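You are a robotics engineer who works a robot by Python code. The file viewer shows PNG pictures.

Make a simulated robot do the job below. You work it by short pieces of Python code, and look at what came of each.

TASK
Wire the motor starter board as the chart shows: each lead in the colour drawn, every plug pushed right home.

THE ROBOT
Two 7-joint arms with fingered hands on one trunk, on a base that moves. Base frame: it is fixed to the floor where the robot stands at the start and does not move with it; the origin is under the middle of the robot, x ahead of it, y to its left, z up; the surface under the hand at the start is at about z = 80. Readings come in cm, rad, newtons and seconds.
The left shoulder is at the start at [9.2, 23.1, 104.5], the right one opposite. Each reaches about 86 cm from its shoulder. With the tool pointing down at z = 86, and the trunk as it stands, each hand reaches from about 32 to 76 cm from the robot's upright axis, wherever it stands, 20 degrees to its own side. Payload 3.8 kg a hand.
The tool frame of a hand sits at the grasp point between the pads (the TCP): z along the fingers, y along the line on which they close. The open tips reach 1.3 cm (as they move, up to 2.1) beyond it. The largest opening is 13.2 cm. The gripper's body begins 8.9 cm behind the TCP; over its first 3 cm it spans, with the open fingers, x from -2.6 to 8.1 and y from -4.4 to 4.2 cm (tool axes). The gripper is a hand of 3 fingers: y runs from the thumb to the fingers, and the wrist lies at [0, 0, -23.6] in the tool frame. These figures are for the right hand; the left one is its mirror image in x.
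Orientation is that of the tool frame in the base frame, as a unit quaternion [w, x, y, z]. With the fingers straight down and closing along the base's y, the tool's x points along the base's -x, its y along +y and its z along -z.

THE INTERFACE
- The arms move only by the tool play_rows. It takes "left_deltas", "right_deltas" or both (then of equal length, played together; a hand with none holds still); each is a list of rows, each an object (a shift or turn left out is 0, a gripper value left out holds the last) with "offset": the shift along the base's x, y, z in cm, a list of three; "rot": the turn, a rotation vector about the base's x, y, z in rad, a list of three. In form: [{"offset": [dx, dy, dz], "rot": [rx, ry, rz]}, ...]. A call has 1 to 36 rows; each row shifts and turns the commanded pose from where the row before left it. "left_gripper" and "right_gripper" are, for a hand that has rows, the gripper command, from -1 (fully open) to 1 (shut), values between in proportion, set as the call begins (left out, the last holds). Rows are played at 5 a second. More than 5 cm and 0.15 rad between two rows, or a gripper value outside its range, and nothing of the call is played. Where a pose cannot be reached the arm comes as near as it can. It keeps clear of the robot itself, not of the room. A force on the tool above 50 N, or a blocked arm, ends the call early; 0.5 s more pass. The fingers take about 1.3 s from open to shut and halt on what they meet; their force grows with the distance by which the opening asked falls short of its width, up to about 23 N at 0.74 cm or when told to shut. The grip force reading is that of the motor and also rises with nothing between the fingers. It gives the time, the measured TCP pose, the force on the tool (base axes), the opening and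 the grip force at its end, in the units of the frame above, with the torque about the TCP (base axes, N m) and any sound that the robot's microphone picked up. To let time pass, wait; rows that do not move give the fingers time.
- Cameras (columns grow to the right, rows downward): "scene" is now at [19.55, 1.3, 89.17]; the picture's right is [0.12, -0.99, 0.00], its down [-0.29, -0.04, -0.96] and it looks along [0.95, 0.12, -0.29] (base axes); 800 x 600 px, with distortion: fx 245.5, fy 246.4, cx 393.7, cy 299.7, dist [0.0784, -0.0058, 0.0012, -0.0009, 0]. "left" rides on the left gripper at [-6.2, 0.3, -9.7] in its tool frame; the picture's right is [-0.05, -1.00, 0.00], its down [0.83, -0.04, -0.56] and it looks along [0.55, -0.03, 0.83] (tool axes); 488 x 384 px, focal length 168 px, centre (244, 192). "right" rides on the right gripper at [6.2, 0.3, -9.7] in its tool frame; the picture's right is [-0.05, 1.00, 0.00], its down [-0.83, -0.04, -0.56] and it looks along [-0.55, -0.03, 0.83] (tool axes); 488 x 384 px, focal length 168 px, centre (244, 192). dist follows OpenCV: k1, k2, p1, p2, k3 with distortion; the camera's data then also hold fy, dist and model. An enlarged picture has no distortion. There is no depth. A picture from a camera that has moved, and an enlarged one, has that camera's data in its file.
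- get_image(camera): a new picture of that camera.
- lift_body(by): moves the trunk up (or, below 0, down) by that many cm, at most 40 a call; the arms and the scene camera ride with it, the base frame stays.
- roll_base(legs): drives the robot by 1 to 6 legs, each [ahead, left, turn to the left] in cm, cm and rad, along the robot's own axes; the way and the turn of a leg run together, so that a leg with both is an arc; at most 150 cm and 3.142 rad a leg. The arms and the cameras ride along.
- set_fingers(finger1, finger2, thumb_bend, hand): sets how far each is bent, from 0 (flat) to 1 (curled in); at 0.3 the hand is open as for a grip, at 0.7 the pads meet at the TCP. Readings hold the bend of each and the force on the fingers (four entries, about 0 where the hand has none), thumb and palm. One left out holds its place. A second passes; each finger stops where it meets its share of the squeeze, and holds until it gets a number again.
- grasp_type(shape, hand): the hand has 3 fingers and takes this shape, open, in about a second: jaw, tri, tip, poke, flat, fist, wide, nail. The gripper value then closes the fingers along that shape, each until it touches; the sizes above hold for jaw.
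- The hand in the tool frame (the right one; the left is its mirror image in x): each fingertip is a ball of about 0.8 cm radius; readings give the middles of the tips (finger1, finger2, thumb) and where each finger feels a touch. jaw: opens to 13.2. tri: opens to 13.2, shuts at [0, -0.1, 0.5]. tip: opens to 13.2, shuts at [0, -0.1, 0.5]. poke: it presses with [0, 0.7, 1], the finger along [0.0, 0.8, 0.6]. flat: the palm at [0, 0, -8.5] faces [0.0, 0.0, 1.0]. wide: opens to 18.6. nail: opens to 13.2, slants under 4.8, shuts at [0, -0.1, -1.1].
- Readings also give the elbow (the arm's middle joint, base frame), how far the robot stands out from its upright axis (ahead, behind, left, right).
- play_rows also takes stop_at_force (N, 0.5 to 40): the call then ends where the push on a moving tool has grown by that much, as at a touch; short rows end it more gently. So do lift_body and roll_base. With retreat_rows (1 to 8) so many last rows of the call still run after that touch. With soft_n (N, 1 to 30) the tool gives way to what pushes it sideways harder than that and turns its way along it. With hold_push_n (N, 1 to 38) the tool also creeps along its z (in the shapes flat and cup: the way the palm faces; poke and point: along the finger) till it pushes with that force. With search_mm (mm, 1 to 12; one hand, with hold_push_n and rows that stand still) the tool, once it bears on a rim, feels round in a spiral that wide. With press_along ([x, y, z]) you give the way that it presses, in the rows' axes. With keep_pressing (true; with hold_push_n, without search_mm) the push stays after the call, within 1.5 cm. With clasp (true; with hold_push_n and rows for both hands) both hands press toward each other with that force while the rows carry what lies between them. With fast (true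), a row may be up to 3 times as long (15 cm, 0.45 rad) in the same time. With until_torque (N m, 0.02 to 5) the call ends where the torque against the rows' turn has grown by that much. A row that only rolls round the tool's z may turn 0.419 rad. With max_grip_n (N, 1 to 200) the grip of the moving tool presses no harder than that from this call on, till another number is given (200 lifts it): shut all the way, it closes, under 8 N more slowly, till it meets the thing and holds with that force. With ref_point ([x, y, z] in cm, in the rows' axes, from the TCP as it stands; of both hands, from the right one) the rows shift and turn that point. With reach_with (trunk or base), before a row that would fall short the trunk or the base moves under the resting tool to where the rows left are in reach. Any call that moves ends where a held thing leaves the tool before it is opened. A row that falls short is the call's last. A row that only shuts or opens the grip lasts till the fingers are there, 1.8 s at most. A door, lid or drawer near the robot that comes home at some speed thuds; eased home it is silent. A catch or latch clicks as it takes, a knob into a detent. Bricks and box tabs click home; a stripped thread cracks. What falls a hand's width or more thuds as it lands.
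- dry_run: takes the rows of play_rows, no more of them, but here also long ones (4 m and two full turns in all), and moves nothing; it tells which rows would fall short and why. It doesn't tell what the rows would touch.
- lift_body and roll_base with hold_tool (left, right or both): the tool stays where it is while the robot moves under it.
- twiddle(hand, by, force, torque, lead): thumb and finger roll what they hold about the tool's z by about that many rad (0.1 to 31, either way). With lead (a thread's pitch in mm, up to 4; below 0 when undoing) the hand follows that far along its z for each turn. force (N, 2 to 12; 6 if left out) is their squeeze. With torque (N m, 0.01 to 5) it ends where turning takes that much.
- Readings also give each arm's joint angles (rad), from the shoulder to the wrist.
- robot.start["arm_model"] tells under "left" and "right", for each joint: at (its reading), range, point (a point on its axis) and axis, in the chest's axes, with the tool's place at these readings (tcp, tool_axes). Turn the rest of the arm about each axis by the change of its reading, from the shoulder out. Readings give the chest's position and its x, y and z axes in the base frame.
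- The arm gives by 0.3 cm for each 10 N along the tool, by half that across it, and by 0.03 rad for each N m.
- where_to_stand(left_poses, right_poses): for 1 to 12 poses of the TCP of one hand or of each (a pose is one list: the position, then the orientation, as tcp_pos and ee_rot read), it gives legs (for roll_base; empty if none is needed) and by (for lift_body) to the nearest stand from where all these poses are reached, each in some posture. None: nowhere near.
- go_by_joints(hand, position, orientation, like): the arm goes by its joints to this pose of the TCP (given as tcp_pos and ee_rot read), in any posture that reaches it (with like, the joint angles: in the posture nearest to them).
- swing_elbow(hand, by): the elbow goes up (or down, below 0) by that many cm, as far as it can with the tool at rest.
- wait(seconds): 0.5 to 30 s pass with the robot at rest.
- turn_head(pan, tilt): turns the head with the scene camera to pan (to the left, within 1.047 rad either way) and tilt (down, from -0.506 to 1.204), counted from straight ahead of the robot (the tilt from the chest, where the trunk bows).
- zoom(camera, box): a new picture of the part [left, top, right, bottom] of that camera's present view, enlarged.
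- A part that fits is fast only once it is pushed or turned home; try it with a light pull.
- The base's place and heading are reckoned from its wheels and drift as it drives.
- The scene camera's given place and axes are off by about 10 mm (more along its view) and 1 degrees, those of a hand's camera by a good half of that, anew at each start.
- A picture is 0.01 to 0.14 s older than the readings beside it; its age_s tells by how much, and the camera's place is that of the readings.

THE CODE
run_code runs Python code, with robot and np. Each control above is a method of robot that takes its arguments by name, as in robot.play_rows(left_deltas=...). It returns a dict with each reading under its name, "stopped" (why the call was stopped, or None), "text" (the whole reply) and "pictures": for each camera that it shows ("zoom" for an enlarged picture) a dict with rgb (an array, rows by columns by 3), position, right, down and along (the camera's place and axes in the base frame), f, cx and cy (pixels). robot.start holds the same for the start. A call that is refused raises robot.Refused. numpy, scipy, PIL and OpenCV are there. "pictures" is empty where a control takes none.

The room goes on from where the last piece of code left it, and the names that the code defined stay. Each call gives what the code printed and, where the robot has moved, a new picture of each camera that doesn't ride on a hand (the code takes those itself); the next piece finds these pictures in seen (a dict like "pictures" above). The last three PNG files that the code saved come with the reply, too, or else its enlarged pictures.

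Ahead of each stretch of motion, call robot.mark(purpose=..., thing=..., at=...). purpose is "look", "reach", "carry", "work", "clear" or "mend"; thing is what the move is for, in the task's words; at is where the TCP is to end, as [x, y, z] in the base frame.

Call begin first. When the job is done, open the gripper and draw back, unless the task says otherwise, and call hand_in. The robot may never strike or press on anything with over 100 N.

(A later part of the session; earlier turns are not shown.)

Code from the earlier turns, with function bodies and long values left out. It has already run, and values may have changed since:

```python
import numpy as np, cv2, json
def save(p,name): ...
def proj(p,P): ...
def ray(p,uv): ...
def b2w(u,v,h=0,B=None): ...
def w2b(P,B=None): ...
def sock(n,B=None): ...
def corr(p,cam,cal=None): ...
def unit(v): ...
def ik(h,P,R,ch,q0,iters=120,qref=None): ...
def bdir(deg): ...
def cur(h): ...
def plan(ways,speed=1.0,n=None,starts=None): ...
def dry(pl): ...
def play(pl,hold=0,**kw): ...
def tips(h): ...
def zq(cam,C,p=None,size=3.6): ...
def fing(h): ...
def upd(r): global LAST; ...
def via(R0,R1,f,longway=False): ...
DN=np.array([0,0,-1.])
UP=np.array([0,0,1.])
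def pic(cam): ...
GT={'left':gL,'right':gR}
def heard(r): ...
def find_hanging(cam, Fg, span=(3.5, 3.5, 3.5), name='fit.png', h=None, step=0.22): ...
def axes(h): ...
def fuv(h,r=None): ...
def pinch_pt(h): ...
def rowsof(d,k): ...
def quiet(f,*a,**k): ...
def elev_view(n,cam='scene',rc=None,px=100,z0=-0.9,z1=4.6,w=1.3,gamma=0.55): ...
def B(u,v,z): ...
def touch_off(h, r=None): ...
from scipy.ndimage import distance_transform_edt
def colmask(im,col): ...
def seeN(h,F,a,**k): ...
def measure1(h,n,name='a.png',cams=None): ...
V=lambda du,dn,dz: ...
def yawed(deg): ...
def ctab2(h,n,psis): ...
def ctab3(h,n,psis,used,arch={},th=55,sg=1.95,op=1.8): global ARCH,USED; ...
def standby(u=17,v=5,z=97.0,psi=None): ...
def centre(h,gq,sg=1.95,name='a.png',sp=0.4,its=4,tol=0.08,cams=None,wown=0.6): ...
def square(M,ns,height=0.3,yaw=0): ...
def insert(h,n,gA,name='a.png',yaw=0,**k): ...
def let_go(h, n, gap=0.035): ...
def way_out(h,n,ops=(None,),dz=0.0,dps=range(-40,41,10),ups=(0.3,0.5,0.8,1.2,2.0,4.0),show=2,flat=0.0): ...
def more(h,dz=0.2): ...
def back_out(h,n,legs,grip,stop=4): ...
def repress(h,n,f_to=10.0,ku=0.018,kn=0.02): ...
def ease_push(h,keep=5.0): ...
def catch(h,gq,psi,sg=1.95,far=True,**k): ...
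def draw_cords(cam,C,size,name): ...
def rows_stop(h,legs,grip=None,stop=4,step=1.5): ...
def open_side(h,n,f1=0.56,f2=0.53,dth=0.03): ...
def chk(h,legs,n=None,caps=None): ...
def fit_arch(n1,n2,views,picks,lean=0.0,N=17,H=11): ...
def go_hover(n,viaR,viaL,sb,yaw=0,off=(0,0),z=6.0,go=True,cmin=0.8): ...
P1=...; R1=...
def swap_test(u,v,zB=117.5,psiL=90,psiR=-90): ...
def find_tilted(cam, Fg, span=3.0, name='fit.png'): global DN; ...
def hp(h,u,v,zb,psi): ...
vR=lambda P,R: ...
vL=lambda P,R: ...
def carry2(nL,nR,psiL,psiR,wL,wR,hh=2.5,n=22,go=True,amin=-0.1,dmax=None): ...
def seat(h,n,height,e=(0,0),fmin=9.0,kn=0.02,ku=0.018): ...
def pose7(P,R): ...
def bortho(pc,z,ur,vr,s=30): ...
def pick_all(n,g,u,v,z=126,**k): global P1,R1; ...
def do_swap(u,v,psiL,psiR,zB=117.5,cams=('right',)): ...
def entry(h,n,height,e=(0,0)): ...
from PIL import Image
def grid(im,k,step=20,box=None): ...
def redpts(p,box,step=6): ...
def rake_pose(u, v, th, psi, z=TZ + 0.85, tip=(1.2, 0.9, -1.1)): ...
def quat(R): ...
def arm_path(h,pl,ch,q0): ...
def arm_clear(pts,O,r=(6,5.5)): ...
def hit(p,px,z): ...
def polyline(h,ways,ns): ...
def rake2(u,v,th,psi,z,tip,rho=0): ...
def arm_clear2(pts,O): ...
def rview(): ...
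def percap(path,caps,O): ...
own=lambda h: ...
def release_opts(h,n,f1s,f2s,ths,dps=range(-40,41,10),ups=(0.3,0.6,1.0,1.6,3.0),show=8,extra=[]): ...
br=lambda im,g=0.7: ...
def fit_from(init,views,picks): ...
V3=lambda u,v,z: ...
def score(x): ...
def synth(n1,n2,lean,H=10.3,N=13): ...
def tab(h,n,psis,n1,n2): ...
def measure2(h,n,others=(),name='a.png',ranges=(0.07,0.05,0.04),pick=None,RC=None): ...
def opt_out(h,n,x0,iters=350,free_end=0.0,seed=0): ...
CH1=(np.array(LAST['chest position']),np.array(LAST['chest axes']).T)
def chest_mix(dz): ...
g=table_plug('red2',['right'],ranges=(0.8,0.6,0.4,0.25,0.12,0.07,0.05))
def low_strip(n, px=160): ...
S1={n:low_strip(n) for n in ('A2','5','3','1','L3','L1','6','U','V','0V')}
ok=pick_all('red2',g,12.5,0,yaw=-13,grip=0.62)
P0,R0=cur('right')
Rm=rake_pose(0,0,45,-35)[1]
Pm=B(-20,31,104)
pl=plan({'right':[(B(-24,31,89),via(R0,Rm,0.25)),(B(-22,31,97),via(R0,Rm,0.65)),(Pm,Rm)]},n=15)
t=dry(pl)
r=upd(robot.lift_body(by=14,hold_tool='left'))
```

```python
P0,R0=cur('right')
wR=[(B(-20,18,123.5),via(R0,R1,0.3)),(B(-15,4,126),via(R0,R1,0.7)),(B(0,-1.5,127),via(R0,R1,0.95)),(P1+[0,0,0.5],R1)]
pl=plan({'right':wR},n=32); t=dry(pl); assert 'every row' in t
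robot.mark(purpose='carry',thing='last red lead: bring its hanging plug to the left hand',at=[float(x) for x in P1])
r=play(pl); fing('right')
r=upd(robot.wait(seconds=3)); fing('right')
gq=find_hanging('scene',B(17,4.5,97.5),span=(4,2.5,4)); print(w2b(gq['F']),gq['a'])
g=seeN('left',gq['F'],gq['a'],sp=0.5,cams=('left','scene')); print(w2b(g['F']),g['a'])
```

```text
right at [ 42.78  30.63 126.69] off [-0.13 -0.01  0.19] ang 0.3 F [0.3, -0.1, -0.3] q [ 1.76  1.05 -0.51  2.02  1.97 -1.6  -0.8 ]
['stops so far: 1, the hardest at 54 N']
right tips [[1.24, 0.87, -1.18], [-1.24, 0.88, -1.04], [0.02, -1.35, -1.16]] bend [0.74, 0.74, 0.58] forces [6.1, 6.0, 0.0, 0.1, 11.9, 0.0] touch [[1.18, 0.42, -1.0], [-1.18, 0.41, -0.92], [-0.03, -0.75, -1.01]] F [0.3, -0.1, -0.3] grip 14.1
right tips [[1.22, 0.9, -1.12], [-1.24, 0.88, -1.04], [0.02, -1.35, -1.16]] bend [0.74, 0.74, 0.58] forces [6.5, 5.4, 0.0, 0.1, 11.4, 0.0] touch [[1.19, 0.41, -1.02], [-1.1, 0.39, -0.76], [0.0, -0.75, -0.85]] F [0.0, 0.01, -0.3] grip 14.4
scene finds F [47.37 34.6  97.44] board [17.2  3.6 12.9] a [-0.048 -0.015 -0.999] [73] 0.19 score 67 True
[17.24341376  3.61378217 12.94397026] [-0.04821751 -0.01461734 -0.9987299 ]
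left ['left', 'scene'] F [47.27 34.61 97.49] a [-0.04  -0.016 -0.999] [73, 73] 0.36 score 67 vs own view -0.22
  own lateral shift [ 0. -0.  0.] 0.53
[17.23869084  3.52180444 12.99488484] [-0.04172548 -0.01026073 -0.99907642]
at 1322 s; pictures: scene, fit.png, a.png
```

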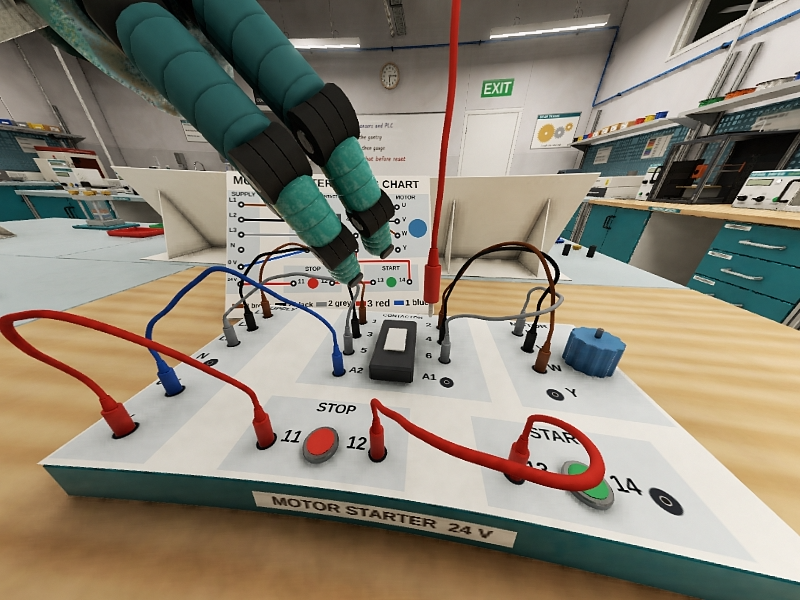

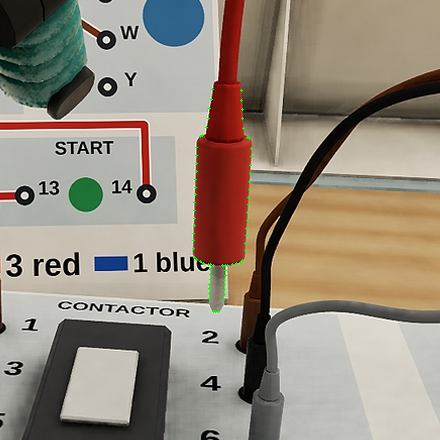

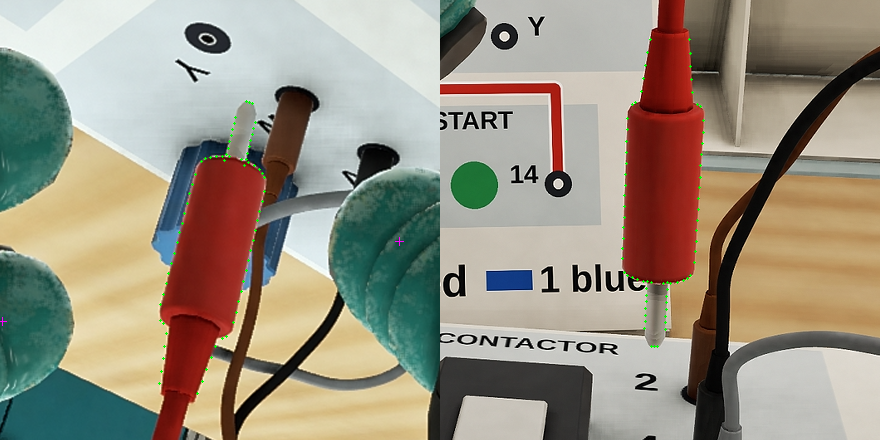

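```python
g,ok=catch('left',g,88,sg=1.9,wown=0.4); print(ok); fing('right')
if ok:
    ctab2('left','A1',(64,70,76,82,88)); swap_test(6,5); swap_test(5,5.5)
```

```text
((0.69, {'row': np.float64(4.0), 'cap': 5, 'ob': 0}), (14.96, {'row': np.float64(6.0), 'cap': 16, 'ob': 6}), (9.08, {'row': np.float64(3.0), 'cap': 0, 'ob': 54}))
left at [47.72 34.13 99.96] off [ 0.03 -0.23  0.  ] ang 0.31 F [-0.08, 0.1, -0.25] q [ 1.34  0.96 -0.96  2.16 -1.63  1.11  2.07]
['stops so far: 1, the hardest at 54 N']
left ['left', 'scene'] F [47.32 34.6  97.66] a [-0.048 -0.018 -0.999] [70, 31] 0.43 score 69 vs own view -0.25
  own lateral shift [ 0.   -0.01 -0.01] 0.56
off (a,n,u) [-0.    0.02  0.02] across 0.03 angle 0.7
centred True
left tips [[-1.15, 1.03, 0.24], [1.2, 2.07, 0.49], [-0.01, -0.89, 0.37]] bend [0.7, 0.62, 0.7] forces [16.9, 0.0, 0.0, 0.0, 17.0, 0.0] touch [[-0.9, 0.55, 0.16], None, [-0.29, -0.47, 0.38]] F [-0.06, -0.18, 0.19] grip 16.4
off 0.1
left in hand: F [47.4  34.46 97.62] a [-0.029 -0.011 -1.   ] tool [-1.58 -0.38  1.89] [-0.529 -0.236  0.815] [63] 0.26 s -1.93 off [-0.05  0.05 -0.02] a.u 0.02 theta 55
True
right tips [[1.22, 0.9, -1.12], [-1.24, 0.88, -1.04], [0.02, -1.35, -1.16]] bend [0.74, 0.74, 0.58] forces [6.4, 5.5, 0.1, 0.0, 11.5, 0.0] touch [[1.19, 0.36, -0.99], [-1.16, 0.34, -0.76], [-0.02, -0.73, -0.93]] F [-0.46, 0.06, -0.28] grip 13.6
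  64 ik 0.0 0.55  0.60 c11 @(18.4,13.7) cord  1.52 c17
  70 ik 0.0 0.59  0.75 c11 @(18.4,13.7) cord  1.71 c10
  76 ik 0.0 0.63  0.91 c12 @(18.4,13.7) cord  1.43 c11
  82 ik 0.0 0.68  0.89 c11 @(14.5,13.0) cord  1.13 c11
  88 ik 0.0 0.74  0.61 c11 @(14.5,13.0) cord  0.68 c17
(9.66, 22) [28. 27. 26. 24. 22. 21. 19. 18. 17. 16. 16. 15. 15. 15. 15. 15. 16. 16.
 17. 19. 20. 21. 21.] every row is in reach (10.79, {'row': np.float64(22.0), 'cap': 11, 'ob': 9})
(6, 5, 117.5) open hand to arches 4.93 regrip ik 0.0 0.32 4.46
(9.66, 22) [28. 27. 26. 24. 22. 20. 19. 18. 17. 16. 15. 15. 15. 15. 15. 15. 16. 16.
 17. 18. 20. 21. 21.] every row is in reach (10.53, {'row': np.float64(22.0), 'cap': 11, 'ob': 9})
(5, 5.5, 117.5) open hand to arches 5.86 regrip ik 0.0 0.35 4.53
at 1325 s; pictures: scene, a.png, b.png
```

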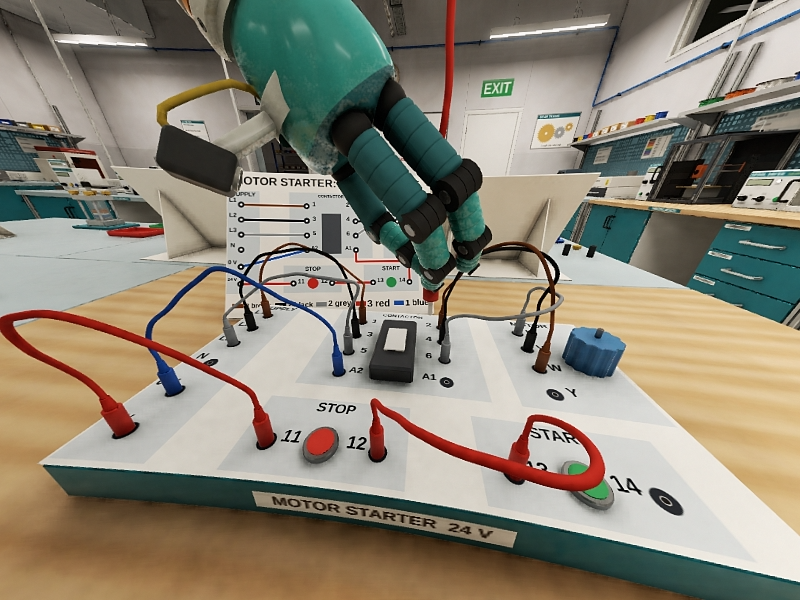

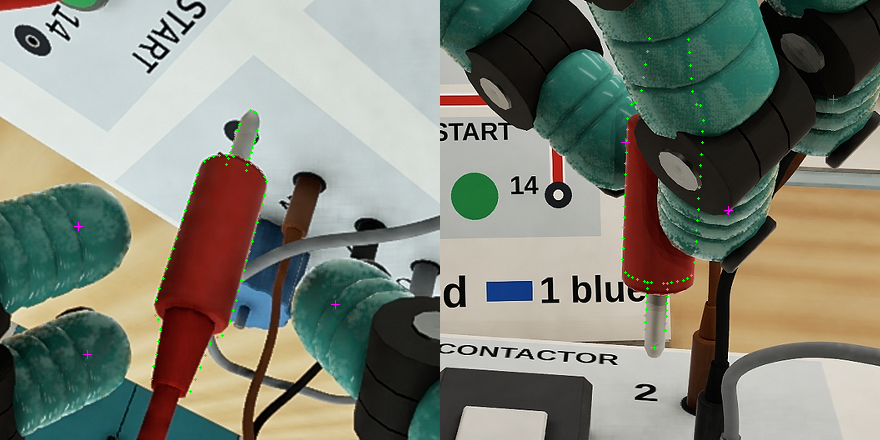

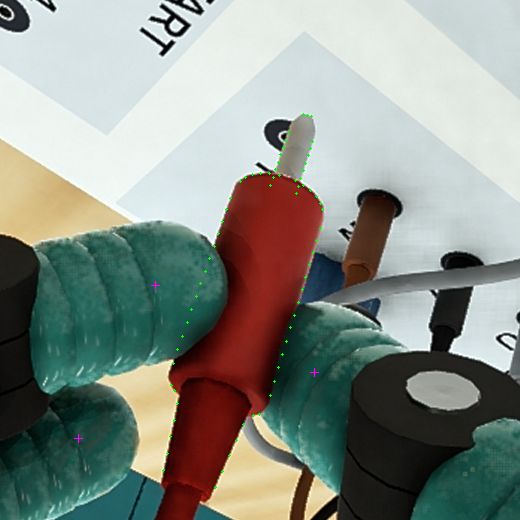

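```python
gA=do_swap(5,5.5,82,-90)
```

```text
(9.55, 22) [28. 27. 26. 24. 22. 20. 19. 18. 17. 16. 15. 15. 15. 15. 15. 15. 16. 16.
 17. 18. 20. 21. 21.] every row is in reach (10.53, {'row': np.float64(22.0), 'cap': 11, 'ob': 9})
left at [ 47.12  21.98 119.8 ] off [-0.03 -0.02 -0.17] ang 0.34 F [-0.3, 0.3, -0.5] q [ 1.87  0.63 -0.87  1.68 -1.37  1.37  2.09]
right at [44.61 17.08 98.02] off [ 0.04  0.09 -0.14] ang 0.34 F [0.0, 0.6, -0.2] q [ 0.69  1.21 -0.31  2.16  1.7  -1.34 -1.62]
['stops so far: 1, the hardest at 54 N']
right tips [[1.22, 0.9, -1.12], [-1.24, 0.88, -1.04], [0.02, -1.35, -1.16]] bend [0.74, 0.74, 0.58] forces [6.0, 5.9, 0.1, 0.0, 11.6, 0.1] touch [[1.04, 0.39, -1.0], [-1.23, 0.46, -0.92], [-0.07, -0.73, -0.91]] F [0.0, 0.6, -0.2] grip 14.3
left tips [[-1.13, 1.1, 0.18], [1.2, 2.07, 0.49], [-0.01, -0.89, 0.37]] bend [0.7, 0.62, 0.7] forces [16.6, 0.0, 0.0, 0.0, 16.7, 0.0] touch [[-0.91, 0.6, 0.23], None, [-0.31, -0.4, 0.41]] F [-0.3, 0.3, -0.5] grip 16.6
left tips [[-1.13, 1.1, 0.18], [1.2, 2.07, 0.49], [-0.01, -0.89, 0.37]] bend [0.7, 0.62, 0.7] forces [16.6, 0.1, 0.1, 0.0, 16.6, 0.0] touch [[-0.88, 0.63, 0.25], None, [-0.26, -0.37, 0.41]] F [-0.04, 0.03, -0.23] grip 16.7
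-0.08887894108470819
right finds [-0.1  2.7 11.8] [-0.04  0.2  -0.98] 42 0.73
right ['right', 'scene'] F [43.67 17.68 96.24] a [ 0.032  0.048 -0.998] [41, 13] 1.08 score 34 vs own view 0.61
  own lateral shift [0.02 0.01 0.01] 1.12
[-0.05579861  3.26658122 11.75213067]
at 1340 s; pictures: scene, fit.png, c.png
```

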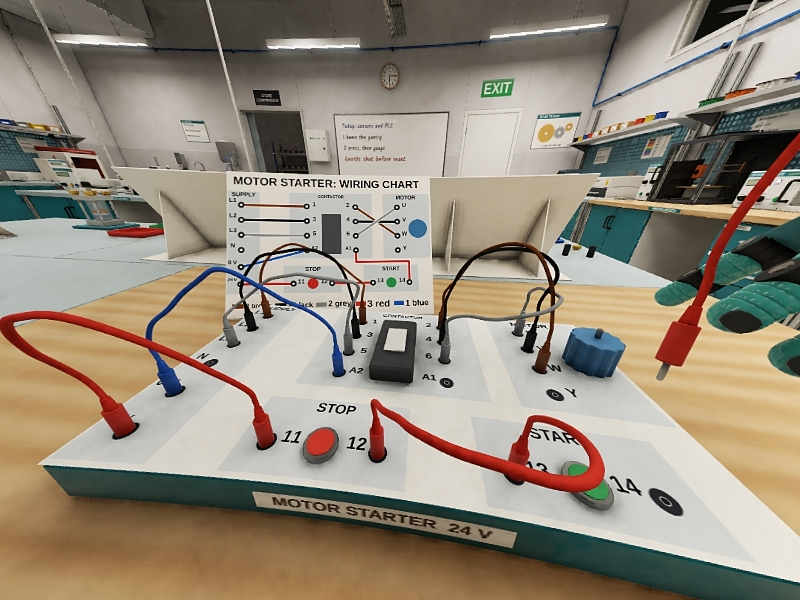

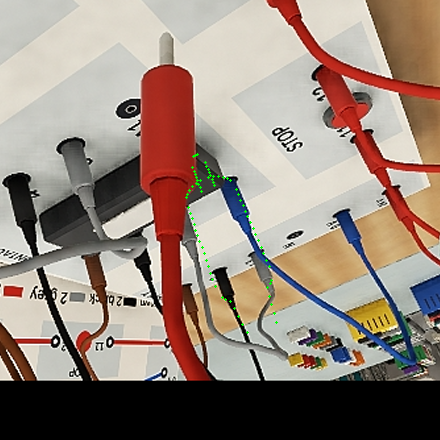

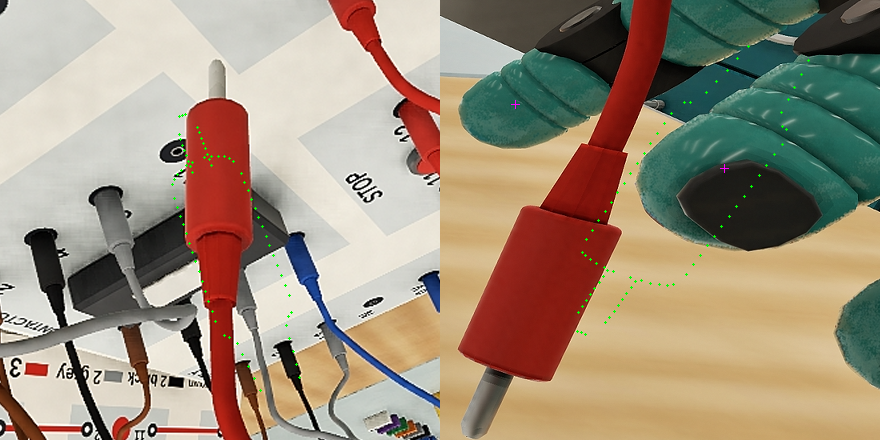

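```python
r=upd(robot.wait(seconds=1.5)); print(touch_off('left'))
gA=find_tilted('right',b2w(1.5,3.5,10.0),2.6)
gA=seeN('right',gA['F'],gA['a'],sp=0.3,name='c.png',cams=('right','scene')); print(w2b(gA['F']))
```

```text
-0.21532837557184556
right finds [ 2.6  4.7 12.6] [-0.29 -0.16 -0.94] 44 0.69
right ['right', 'scene'] F [45.   19.21 97.58] a [-0.237 -0.025 -0.971] [46, 16] 0.82 score 48 vs own view -0.95
  own lateral shift [ 0.01  0.01 -0.01] 0.86
[ 1.69497995  4.26120704 13.07784369]
at 1352 s; pictures: scene, fit.png, c.png
```

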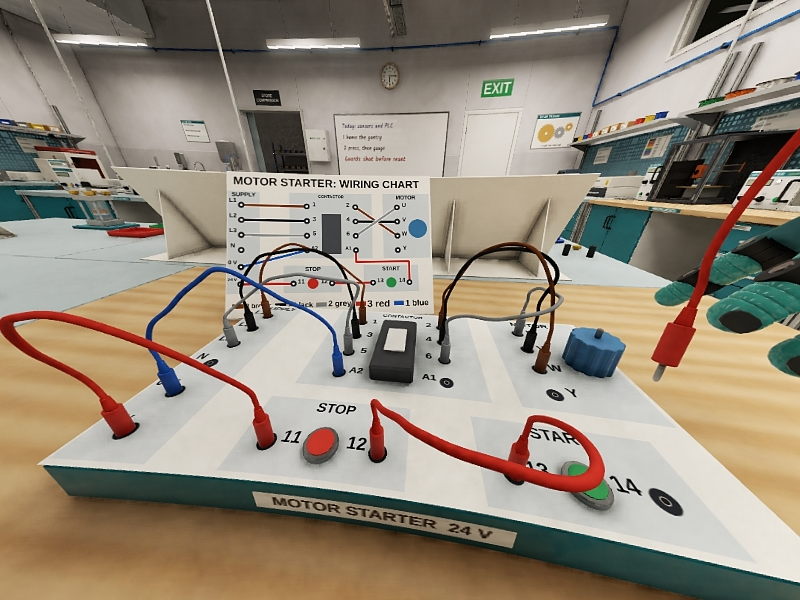

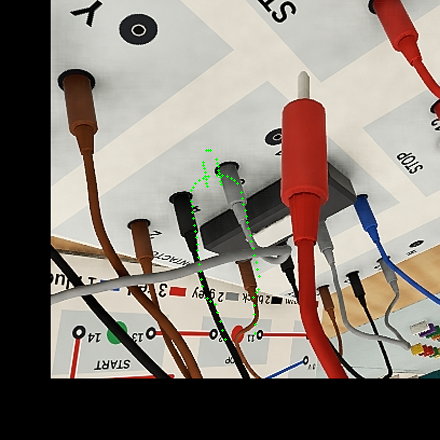

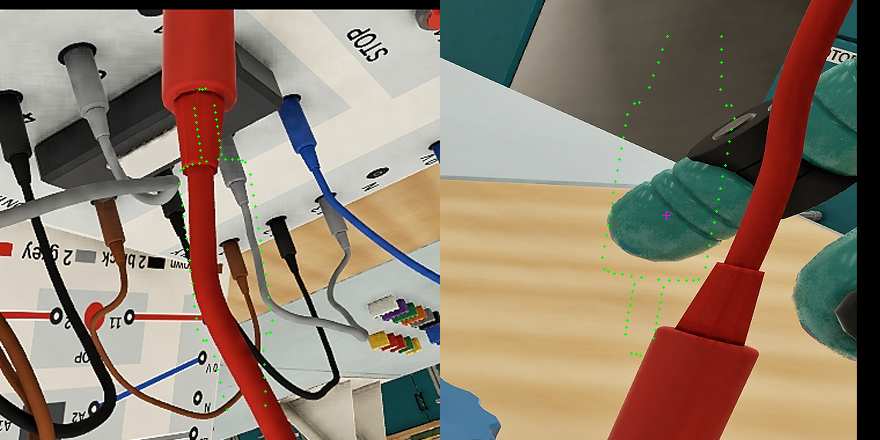

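```python
ps=corr(pic('scene'),'scene'); d=ray(ps,(664,364)); C=np.array(ps['position']); cand=[C+d*s for s in (21,23,25,27)]; print([w2b(x).round(1) for x in cand])
pr=corr(pic('right'),'right'); im=np.asarray(pr['rgb']).astype(np.uint8); m=colmask(im,'red'); D=distance_transform_edt(m); y,x=np.unravel_index(D.argmax(),D.shape); print(x,y,D.max())
ms=colmask(np.asarray(ps['rgb']).astype(np.uint8),'red'); ms[:,:640]=0; Ds=distance_transform_edt(ms); ys,xs=np.nonzero(Ds>Ds.max()-1.2); yy,xx=np.nonzero(D>D.max()-0.8)
d1=ray(ps,(xs.mean(),ys.mean())); d2=ray(pr,(xx.mean(),yy.mean())); C2=np.array(pr['position'])
s=np.linalg.lstsq(np.stack([d1,-d2],1),C2-C,rcond=None)[0]; M=(C+d1*s[0]+C2+d2*s[1])/2; print(w2b(M).round(2),np.linalg.norm(C+d1*s[0]-C2-d2*s[1]).round(2))
a0=unit(DN+bdir(90)*0.1+bdir(0)*0.05)
gA=seeN('right',M+a0*1.4,a0,sp=0.3,name='c.png',cams=('right','scene')); print(w2b(gA['F']))
```

```text
[array([ 4.7, -0.4, 11.9]), array([ 3.4,  0.9, 11. ]), array([ 2.2,  2.1, 10.1]), array([0.9, 3.4, 9.3])]
253 151 7.0
[ 1.07  3.5  10.99] 0.08
right ['right', 'scene'] F [43.84 19.03 94.14] a [-0.205  0.2   -0.958] [69, 61] 0.33 score 66 vs own view -0.1
  own lateral shift [ 0.    0.01 -0.01] 0.36
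[1.29282204 3.15195814 9.63310465]
at 1356 s; pictures: c.png
```

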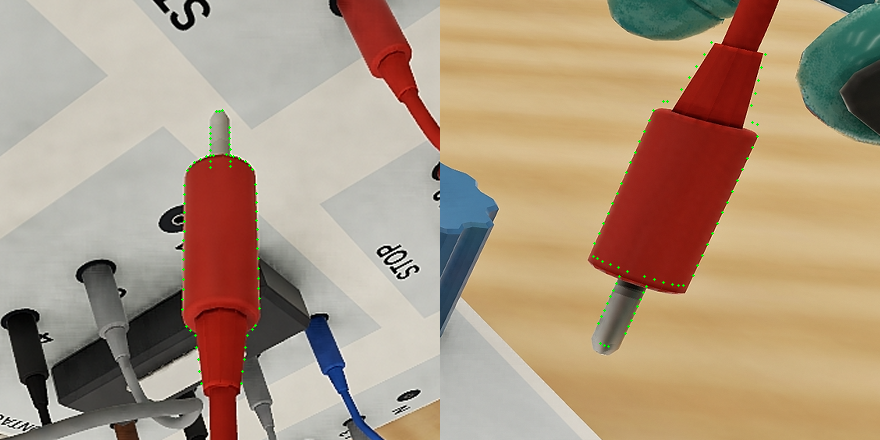

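```python
g,ok=catch('right',gA,-90,sg=1.9,far=False,cams=('right',)); print(ok); fing('left'); print(touch_off('left'))
if ok:
    ctab2('right','14',(-80,-90,-100,-108))
    wL=[(10,6,27,81),(14,7,17,79),(14.5,7.3,10,78),(14.5,8.3,5,78)]
    wR=[(0.5,1.5,8.5,-92),(0,0,5.5,-95)]
    pl=carry2('A1','14',78,-95,wL,wR,go=False,n=24)
```

```text
((2.08, {'row': np.float64(7.0), 'cap': 9, 'ob': 2}), (9.42, {'row': np.float64(0.0), 'cap': 19, 'ob': 5}), (3.73, {'row': np.float64(7.0), 'cap': 11, 'ob': 9}))
right at [44.46 18.74 96.32] off [-0.28  0.04 -0.13] ang 0.43 F [0.07, -0.2, -0.07] q [ 0.69  1.1  -0.35  1.99  1.87 -1.38 -1.65]
['stops so far: 1, the hardest at 54 N']
right ['right'] F [43.88 19.08 93.98] a [-0.217  0.187 -0.958] [71] 0.18 score 69 vs own view 0.0
off (a,n,u) [ 0.08 -0.08 -0.11] across -0.15 angle 0.6
right ['right'] F [43.88 19.11 94.04] a [-0.217  0.189 -0.958] [71] 0.19 score 69 vs own view 0.0
off (a,n,u) [-0.02  0.01  0.07] across 0.05 angle 0.6
centred True
right tips [[1.2, 0.89, 0.19], [-1.22, 2.12, 0.54], [0.03, -1.02, 0.45]] bend [0.71, 0.62, 0.7] forces [17.0, 0.0, 0.1, 0.0, 17.2, 0.0] touch [[0.97, 0.45, 0.25], None, [0.38, -0.48, 0.3]] F [-0.02, -0.06, -0.16] grip 16.9
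off 0.08
right in hand: F [43.91 18.86 94.12] a [-0.242  0.16  -0.957] tool [ 1.73 -0.45  1.6 ] [ 0.571 -0.23   0.788] [62] 0.21 s -1.73 off [-0.09  0.04  0.08] a.u 0.01 theta 52
True
left tips [[-1.18, 1.11, 0.32], [1.2, 2.07, 0.49], [0.02, -0.85, 0.27]] bend [0.69, 0.62, 0.7] forces [16.2, 0.1, 0.0, 0.1, 16.3, 0.1] touch [[-0.89, 0.75, 0.29], None, [-0.31, -0.32, 0.29]] F [0.05, 0.05, -0.23] grip 16.3
-0.048132078473653375
 -80 ik 0.0 0.29  1.75 c5  @( 5.0, 0.0) cord  6.58 c5
 -90 ik 0.0 0.38  1.97 c5  @( 5.0, 0.0) cord  6.82 c5
-100 ik 0.0 0.46  2.18 c10 @( 5.0, 0.0) cord  7.06 c13
-108 ik 0.0 0.53  2.03 c10 @( 5.0, 0.0) cord  6.33 c13
(11.14, 18) [24. 23. 23. 22. 21. 21. 20. 19. 19. 18. 18. 17. 17. 17. 16. 16. 16. 16.
 16. 16. 17. 17. 17. 17. 17.] every row is in reach {'left': ((1.35, {'row': np.float64(24.0), 'cap': 11, 'ob': 62}), (1.68, {'row': np.float64(24.0), 'cap': 10, 'ob': 94})), 'right': ((2.66, {'row': np.float64(24.0), 'cap': 20, 'ob': 13}), (4.33, {'row': np.float64(0.0), 'cap': 11, 'ob': 100}))}
at 1370 s; pictures: scene, a.png, b.png
```

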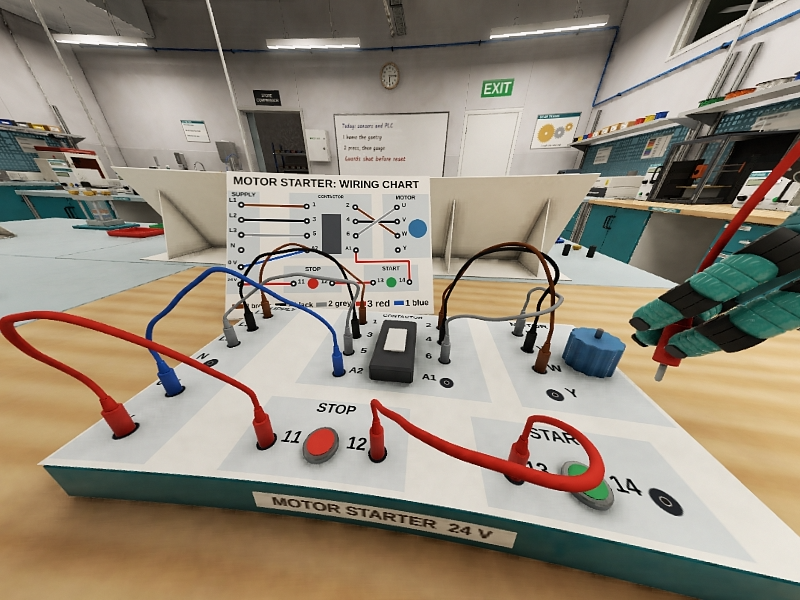

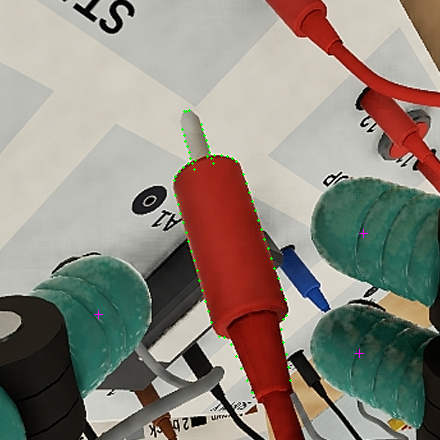

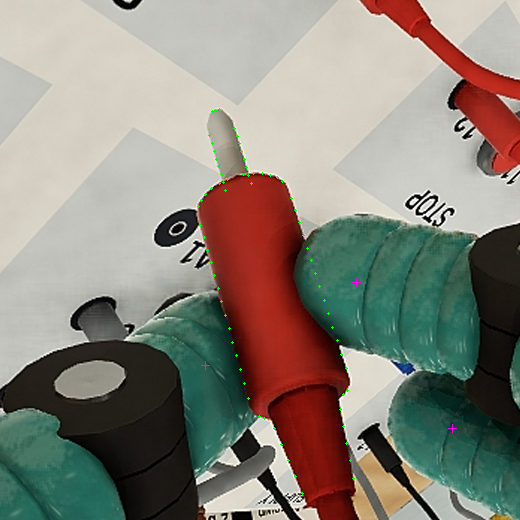

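```python
r=carry2('A1','14',78,-95,wL,wR,go=True,n=26,amin=0.8)
GT0={h:GT[h] for h in GT}
gB=measure1('left','A1','b.png'); gA=measure1('right','14','a.png')
```

```text
(11.15, 19) [24. 24. 23. 22. 22. 21. 20. 20. 19. 19. 18. 18. 17. 17. 17. 16. 16. 16.
 16. 16. 16. 16. 17. 17. 17. 17. 17.] every row is in reach {'left': ((1.35, {'row': np.float64(26.0), 'cap': 11, 'ob': 62}), (1.68, {'row': np.float64(26.0), 'cap': 10, 'ob': 94})), 'right': ((2.66, {'row': np.float64(26.0), 'cap': 20, 'ob': 13}), (4.33, {'row': np.float64(0.0), 'cap': 11, 'ob': 100}))}
left at [52.24 30.76 89.48] off [-0.19  0.1   0.01] ang 0.31 F [0.06, -0.31, -0.09] q [ 1.24  0.79 -1.11  1.9  -1.82  0.99  1.92]
right at [40.64 18.79 89.34] off [-0.13  0.03 -0.01] ang 0.46 F [-0.24, -0.22, -0.07] q [ 0.51  1.1  -0.38  2.13  1.66 -1.3  -2.02]
['stops so far: 1, the hardest at 54 N']
left tips [[-1.18, 1.11, 0.32], [1.2, 2.07, 0.49], [0.04, -0.8, 0.25]] bend [0.69, 0.62, 0.7] forces [16.2, 0.1, 0.1, 0.1, 16.2, 0.1] touch [[-0.95, 0.65, 0.36], None, [-0.28, -0.3, 0.38]] F [0.06, -0.31, -0.09] grip 16.3
right tips [[1.12, 1.1, 0.19], [-1.22, 2.12, 0.54], [0.01, -0.83, 0.35]] bend [0.7, 0.62, 0.7] forces [16.8, 0.0, 0.1, 0.0, 17.2, 0.1] touch [[1.04, 0.48, 0.17], None, [0.35, -0.53, 0.28]] F [-0.24, -0.22, -0.07] grip 17.1
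-0.04798983532739232 0.4065644334242947
left A1 tip-hole [-0.12  0.59  1.28] tilt 10.5 [0.005 0.183] ['scene', 'left'] [(18, 0.009), (29, 0.011)] True tool [-1.7  -0.39  1.72] [-0.65  -0.304  0.697]
right 14 tip-hole [-0.02  0.06  1.18] tilt 1.4 [0.017 0.019] ['scene', 'right', 'left'] [(24, 0.007), (28, 0.011), (31, 0.005)] True tool [ 1.77 -0.45  1.5 ] [ 0.552 -0.231  0.801]
at 1376 s; pictures: scene, b.png, a.png
```

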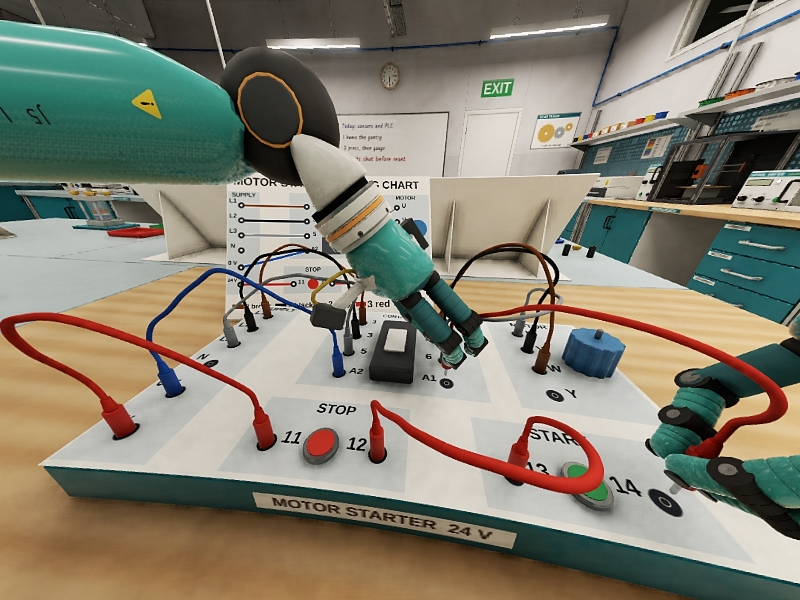

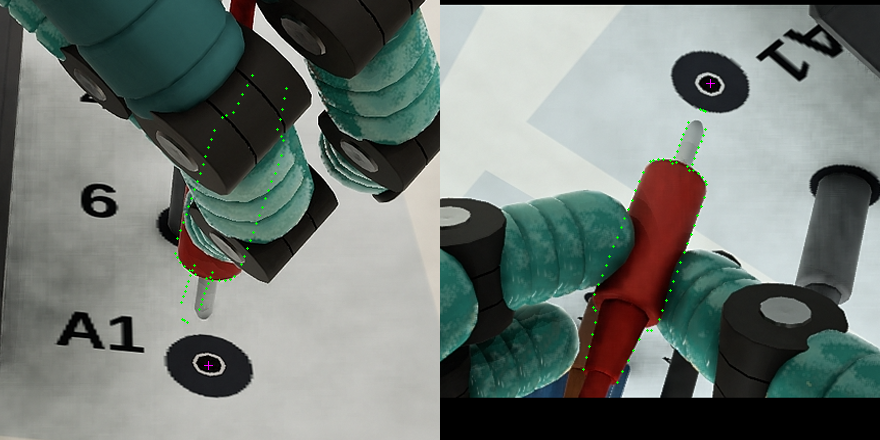

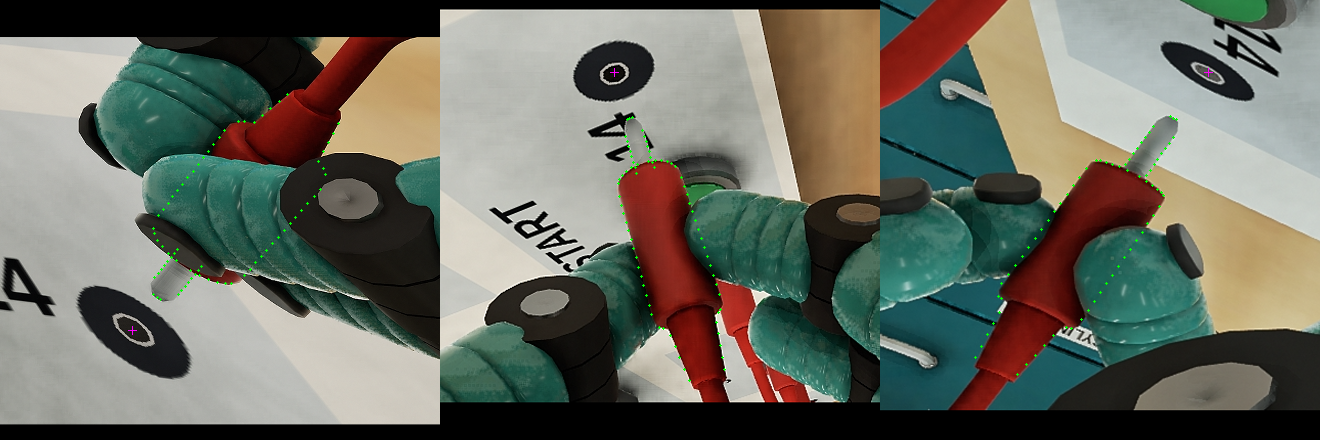

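```python
GT['left']=GT0['left']
robot.mark(purpose='work',thing='red lead plug into socket 14',at=[float(x) for x in cur('right')[0]+[0,0,-2.5]])
ok,g2=insert('right','14',gA); print(ok)
if ok:
    ims=[elev_view('14',c,gamma=0.45) for c in ('scene','right','left')]; Image.fromarray(np.hstack(ims)).resize((1170,825),Image.BICUBIC).save('b.png')
```

```text
right 14 tip-hole [ 0.02 -0.01  0.25] tilt 0.6 [-0.    0.01] ['scene', 'right', 'left'] [(17, 0.007), (29, 0.008), (28, 0.003)] True tool [ 1.77 -0.45  1.51] [ 0.55  -0.229  0.803]
right 14 entry pinch moved [ 0.02 -0.08] gap~ 0.63 F [0.2 0.1 5.1]  [] [17.6, 17.8] off 0.32
right 14 push pinch moved [ 0.01 -0.02] gap~ -0.05 F [ 0.4 -0.6  8.2]  ['heard: snap'] [18.0, 18.0] off 0.29
right 14 more pinch moved [ 0.01 -0.  ] gap~ -0.06 F [ 0.6 -0.4 12. ]  [] [18.5, 18.6] off 0.13
True
at 1382 s; pictures: scene, a.png, b.png
```

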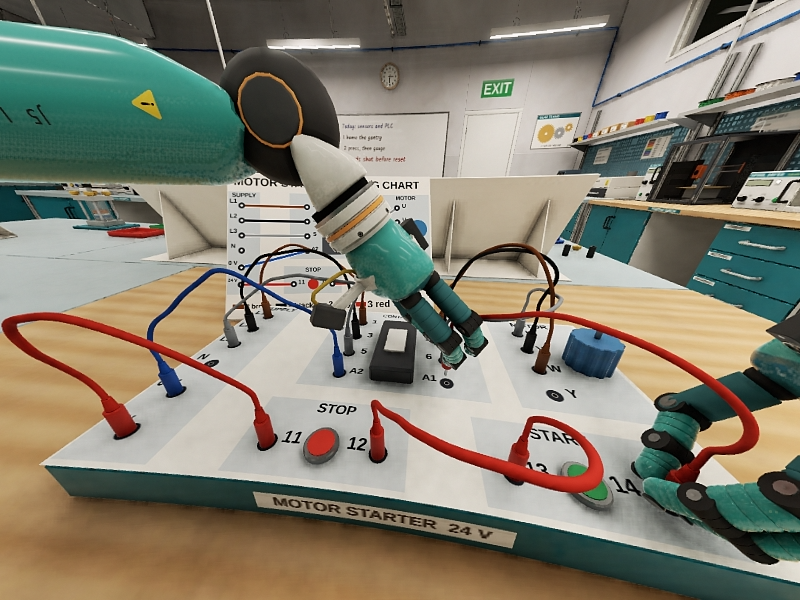

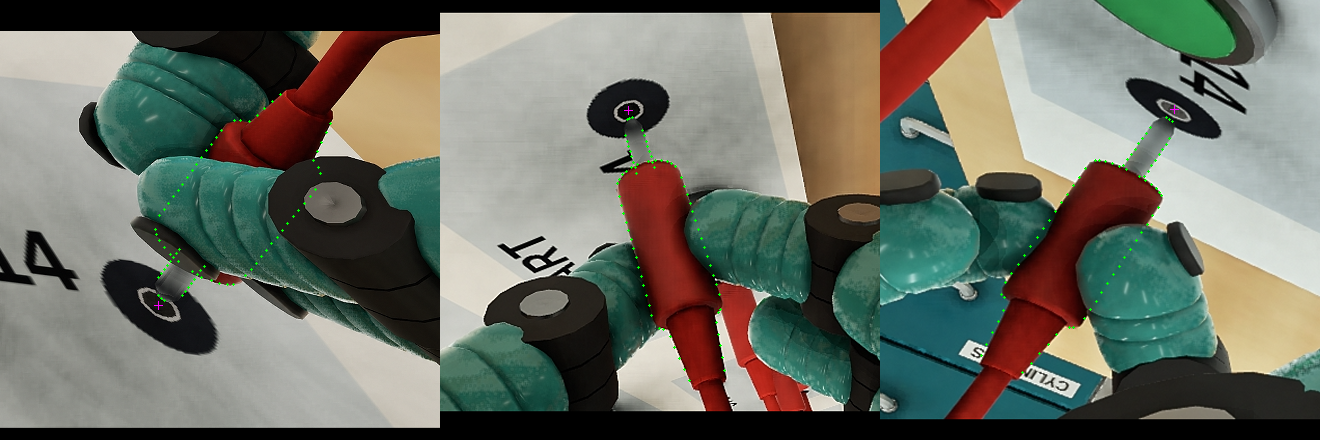

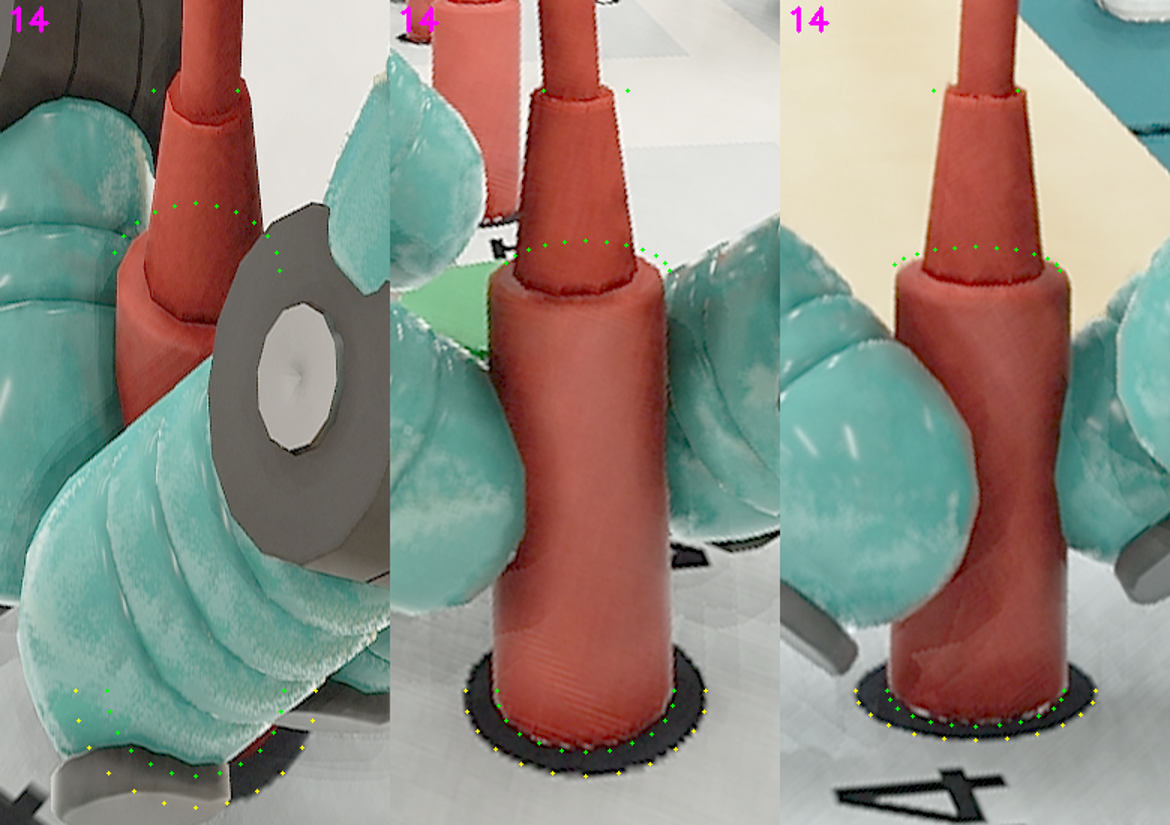

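```python
robot.mark(purpose='clear',thing='red lead plug in socket 14',at=[float(x) for x in cur('right')[0]+bdir(-97)*9+[0,0,4]])
ease_push('right',4.0); open_side('right','14',f1=0.54,f2=0.50); print([w2b(t).round(1) for t in tips('right')])
legs=[unit(bdir(-102)+UP*0.45)*9]; chk('right',legs,'14')
rows_stop('right',legs); print([w2b(t).round(1) for t in tips('right')])
fing('left'); print(touch_off('left'))
g1=measure2('left','A1',('scene','right'),name='a.png',ranges=(0.1,0.07,0.05,0.04))
```

```text
eased [0.8 0.6 4.8]
right tips [[1.19, 3.3, 0.36], [-1.24, 4.19, 0.49], [0.01, -1.32, 0.37]] bend [0.55, 0.5, 0.68] forces [0.0, 0.1, 0.0, 0.1, 0.1, 0.0] touch None F [-0.42, 0.03, 1.24] grip 0.0
[array([ 0.4, -3. ,  1.8]), array([ 2.6, -3.1,  3.3]), array([0.3, 1.7, 1.4])]
(2.45, {'row': np.float64(0.0), 'cap': 10, 'ob': 13}) (7.06, {'row': np.float64(0.0), 'cap': 5, 'ob': 121}) 0.28
right moved [-0.  -8.2  3.9]  [] [-0.7, 0.2, 0.4] None
[array([-7.4, -1.7,  5.6]), array([-5.4, -1.6,  7.1]), array([-7.7,  3.2,  5.3])]
left tips [[-1.18, 1.11, 0.32], [1.2, 2.07, 0.49], [0.04, -0.8, 0.25]] bend [0.69, 0.62, 0.7] forces [16.1, 0.0, 0.0, 0.0, 16.2, 0.0] touch [[-0.91, 0.71, 0.32], None, [-0.23, -0.3, 0.28]] F [-0.4, 0.2, 0.2] grip 16.2
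-0.06659282878576518
left A1 tip-hole [-0.08  0.25  1.25] tilt 2.1 [0.036 0.005] [67, 28, 44] 0.5 tool [-1.65 -0.37  1.7 ] [-0.514 -0.274  0.813] reg [1, 3, 1]
at 1387 s; pictures: scene, a.png
```

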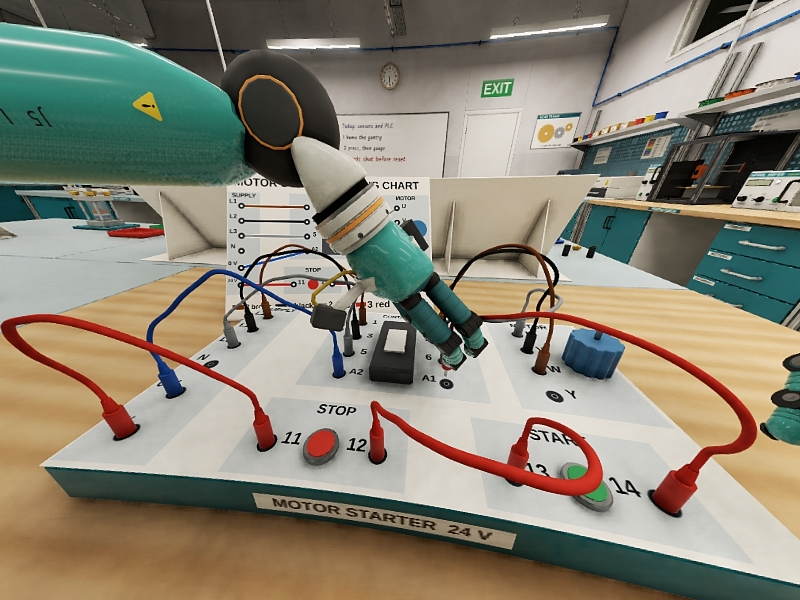

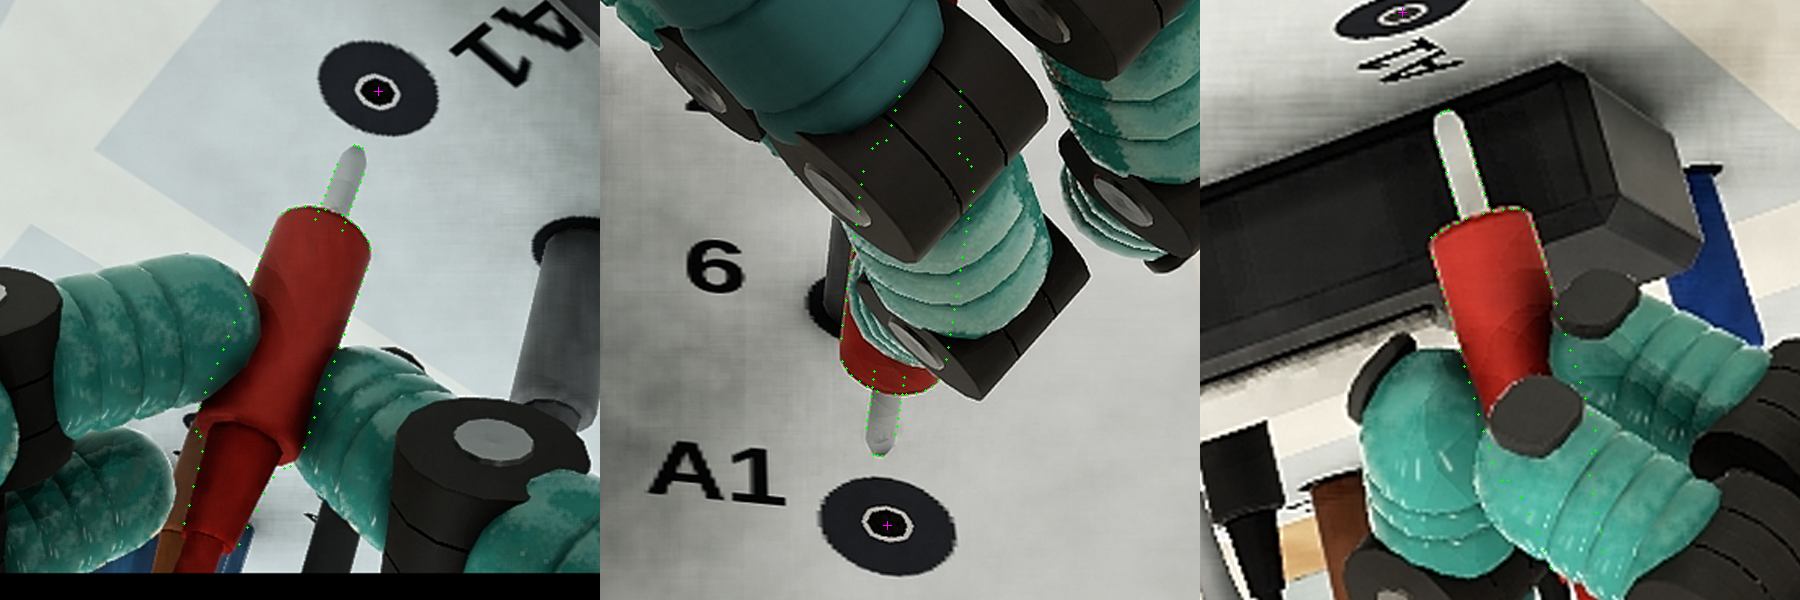

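```python
GT['left']=g1['t']
robot.mark(purpose='work',thing='red lead plug into socket A1',at=[float(x) for x in cur('left')[0]+[0,0,-2.6]])
quiet(square,{'left':g1},{'left':'A1'})
g2=measure2('left','A1',('scene','right'),name='a.png')
assert np.linalg.norm(g2['err'][:2])<0.25 and g2['tilt']<3.5 and 0.05<g2['err'][2]<0.6
h='left'; n='A1'; height=g2['err'][2]; e=g2['err'][:2]*0.8; kn=0.02; ku=0.018
pic(h); uw,nw=axes(h); c0=pinch_pt(h); Vv=lambda du,dn,dz: uw*du+nw*dn+[0,0,-dz]; strips=[]; rcR=g2['RC']['right']
def rep(tag,r):
    pic(h); d=pinch_pt(h)-c0; f=fuv(h,r); print(tag,'moved',np.round([d@uw,d@nw],2),'gap~',round(height+1.37+d[2],2),'F',f.round(1),(r['stopped'] or '')[:60],heard(r),r[h+'_finger forces'][::4],'off',round(touch_off(h,r),2))
    rc=dict(rcR); rc['p']=pic('right'); strips.append((tag,heard(r),elev_view('A1','right',rc=rc,px=160,z0=-0.5,z1=1.3,w=1.0,gamma=0.55))); return f
d0=max(height-0.2,0.05)
r=upd(robot.play_rows(left_deltas=rowsof([-e[0],-e[1],-d0],2)+rowsof([0,0,-(height+0.62-d0)],4)+rowsof(Vv(-0.07,0.02,0.38),2)+[{}]*2,stop_at_force=6.5)); f=rep('entry',r)
snap=False
if not r['stopped']:
    fb=lambda f:(np.clip(0.10*f[0],-0.15,0.15),np.clip(0.04*f[1],-0.08,0.08)); b=fb(f); df=max(8.5-f[2],2)
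    r=upd(robot.play_rows(left_deltas=rowsof(Vv(-ku*df+b[0],kn*df+b[1],0.095*df+0.1),4)+[{}])); f=rep('push',r); snap=any('snap' in x for x in heard(r)); after=0
    for it in range(9):
        if (snap and (f[2]>10.5 or after>=2)) or f[2]>14 or r[h+'_finger forces'][0]<9 or r['stopped']: break
        after+=snap; b=fb(f); r=upd(robot.play_rows(left_deltas=rowsof(Vv(-0.012+b[0]*0.5,0.008+b[1]*0.5,0.1),1)+[{}]*2)); f=rep('s%d'%it,r); snap|=any('snap' in x for x in heard(r))
print(snap)
ims=[]
for tag,hd,im in strips:
    im=im.copy(); cv2.putText(im,tag+(' SNAP' if hd else ''),(50,20),0,0.6,(0,0,255),2); ims.append(im)
while len(ims)%4: ims.append(np.zeros_like(ims[0]))
Image.fromarray(np.vstack([np.hstack(ims[i:i+4]) for i in range(0,len(ims),4)])).save('b.png')
```

```text
left A1 tip-hole [ 0.   -0.04  0.32] tilt 0.4 [0.004 0.005] [69, 27, 45] 0.5 tool [-1.62 -0.38  1.78] [-0.518 -0.276  0.81 ] reg [1, 3, 1]
entry moved [-0.09  0.18] gap~ 0.58 F [0.7 0.2 4.3]  [] [16.8, 16.3] off -0.14
push moved [-0.05  0.13] gap~ 0.14 F [ 1.1 -0.4 10. ]  [] [17.6, 16.6] off -0.09
s0 moved [-0.05  0.12] gap~ 0.13 F [ 1.  -0.3  9.5]  [] [17.6, 16.6] off -0.12
s1 moved [0.04 0.06] gap~ 0.05 F [ 0.6  0.1 10.8]  [] [17.7, 17.6] off -0.14
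s2 moved [0.04 0.1 ] gap~ -0.22 F [ 0.6 -0.1  8.3]  ['heard: snap'] [17.5, 16.8] off -0.21
s3 moved [0.08 0.13] gap~ -0.26 F [ 0.2 -0.7  7.7]  [] [17.2, 17.4] off -0.04
s4 moved [0.12 0.04] gap~ -0.25 F [0.6 0.  8.8]  [] [17.5, 17.2] off -0.02
True
at 1395 s; pictures: scene, a.png, b.png
```

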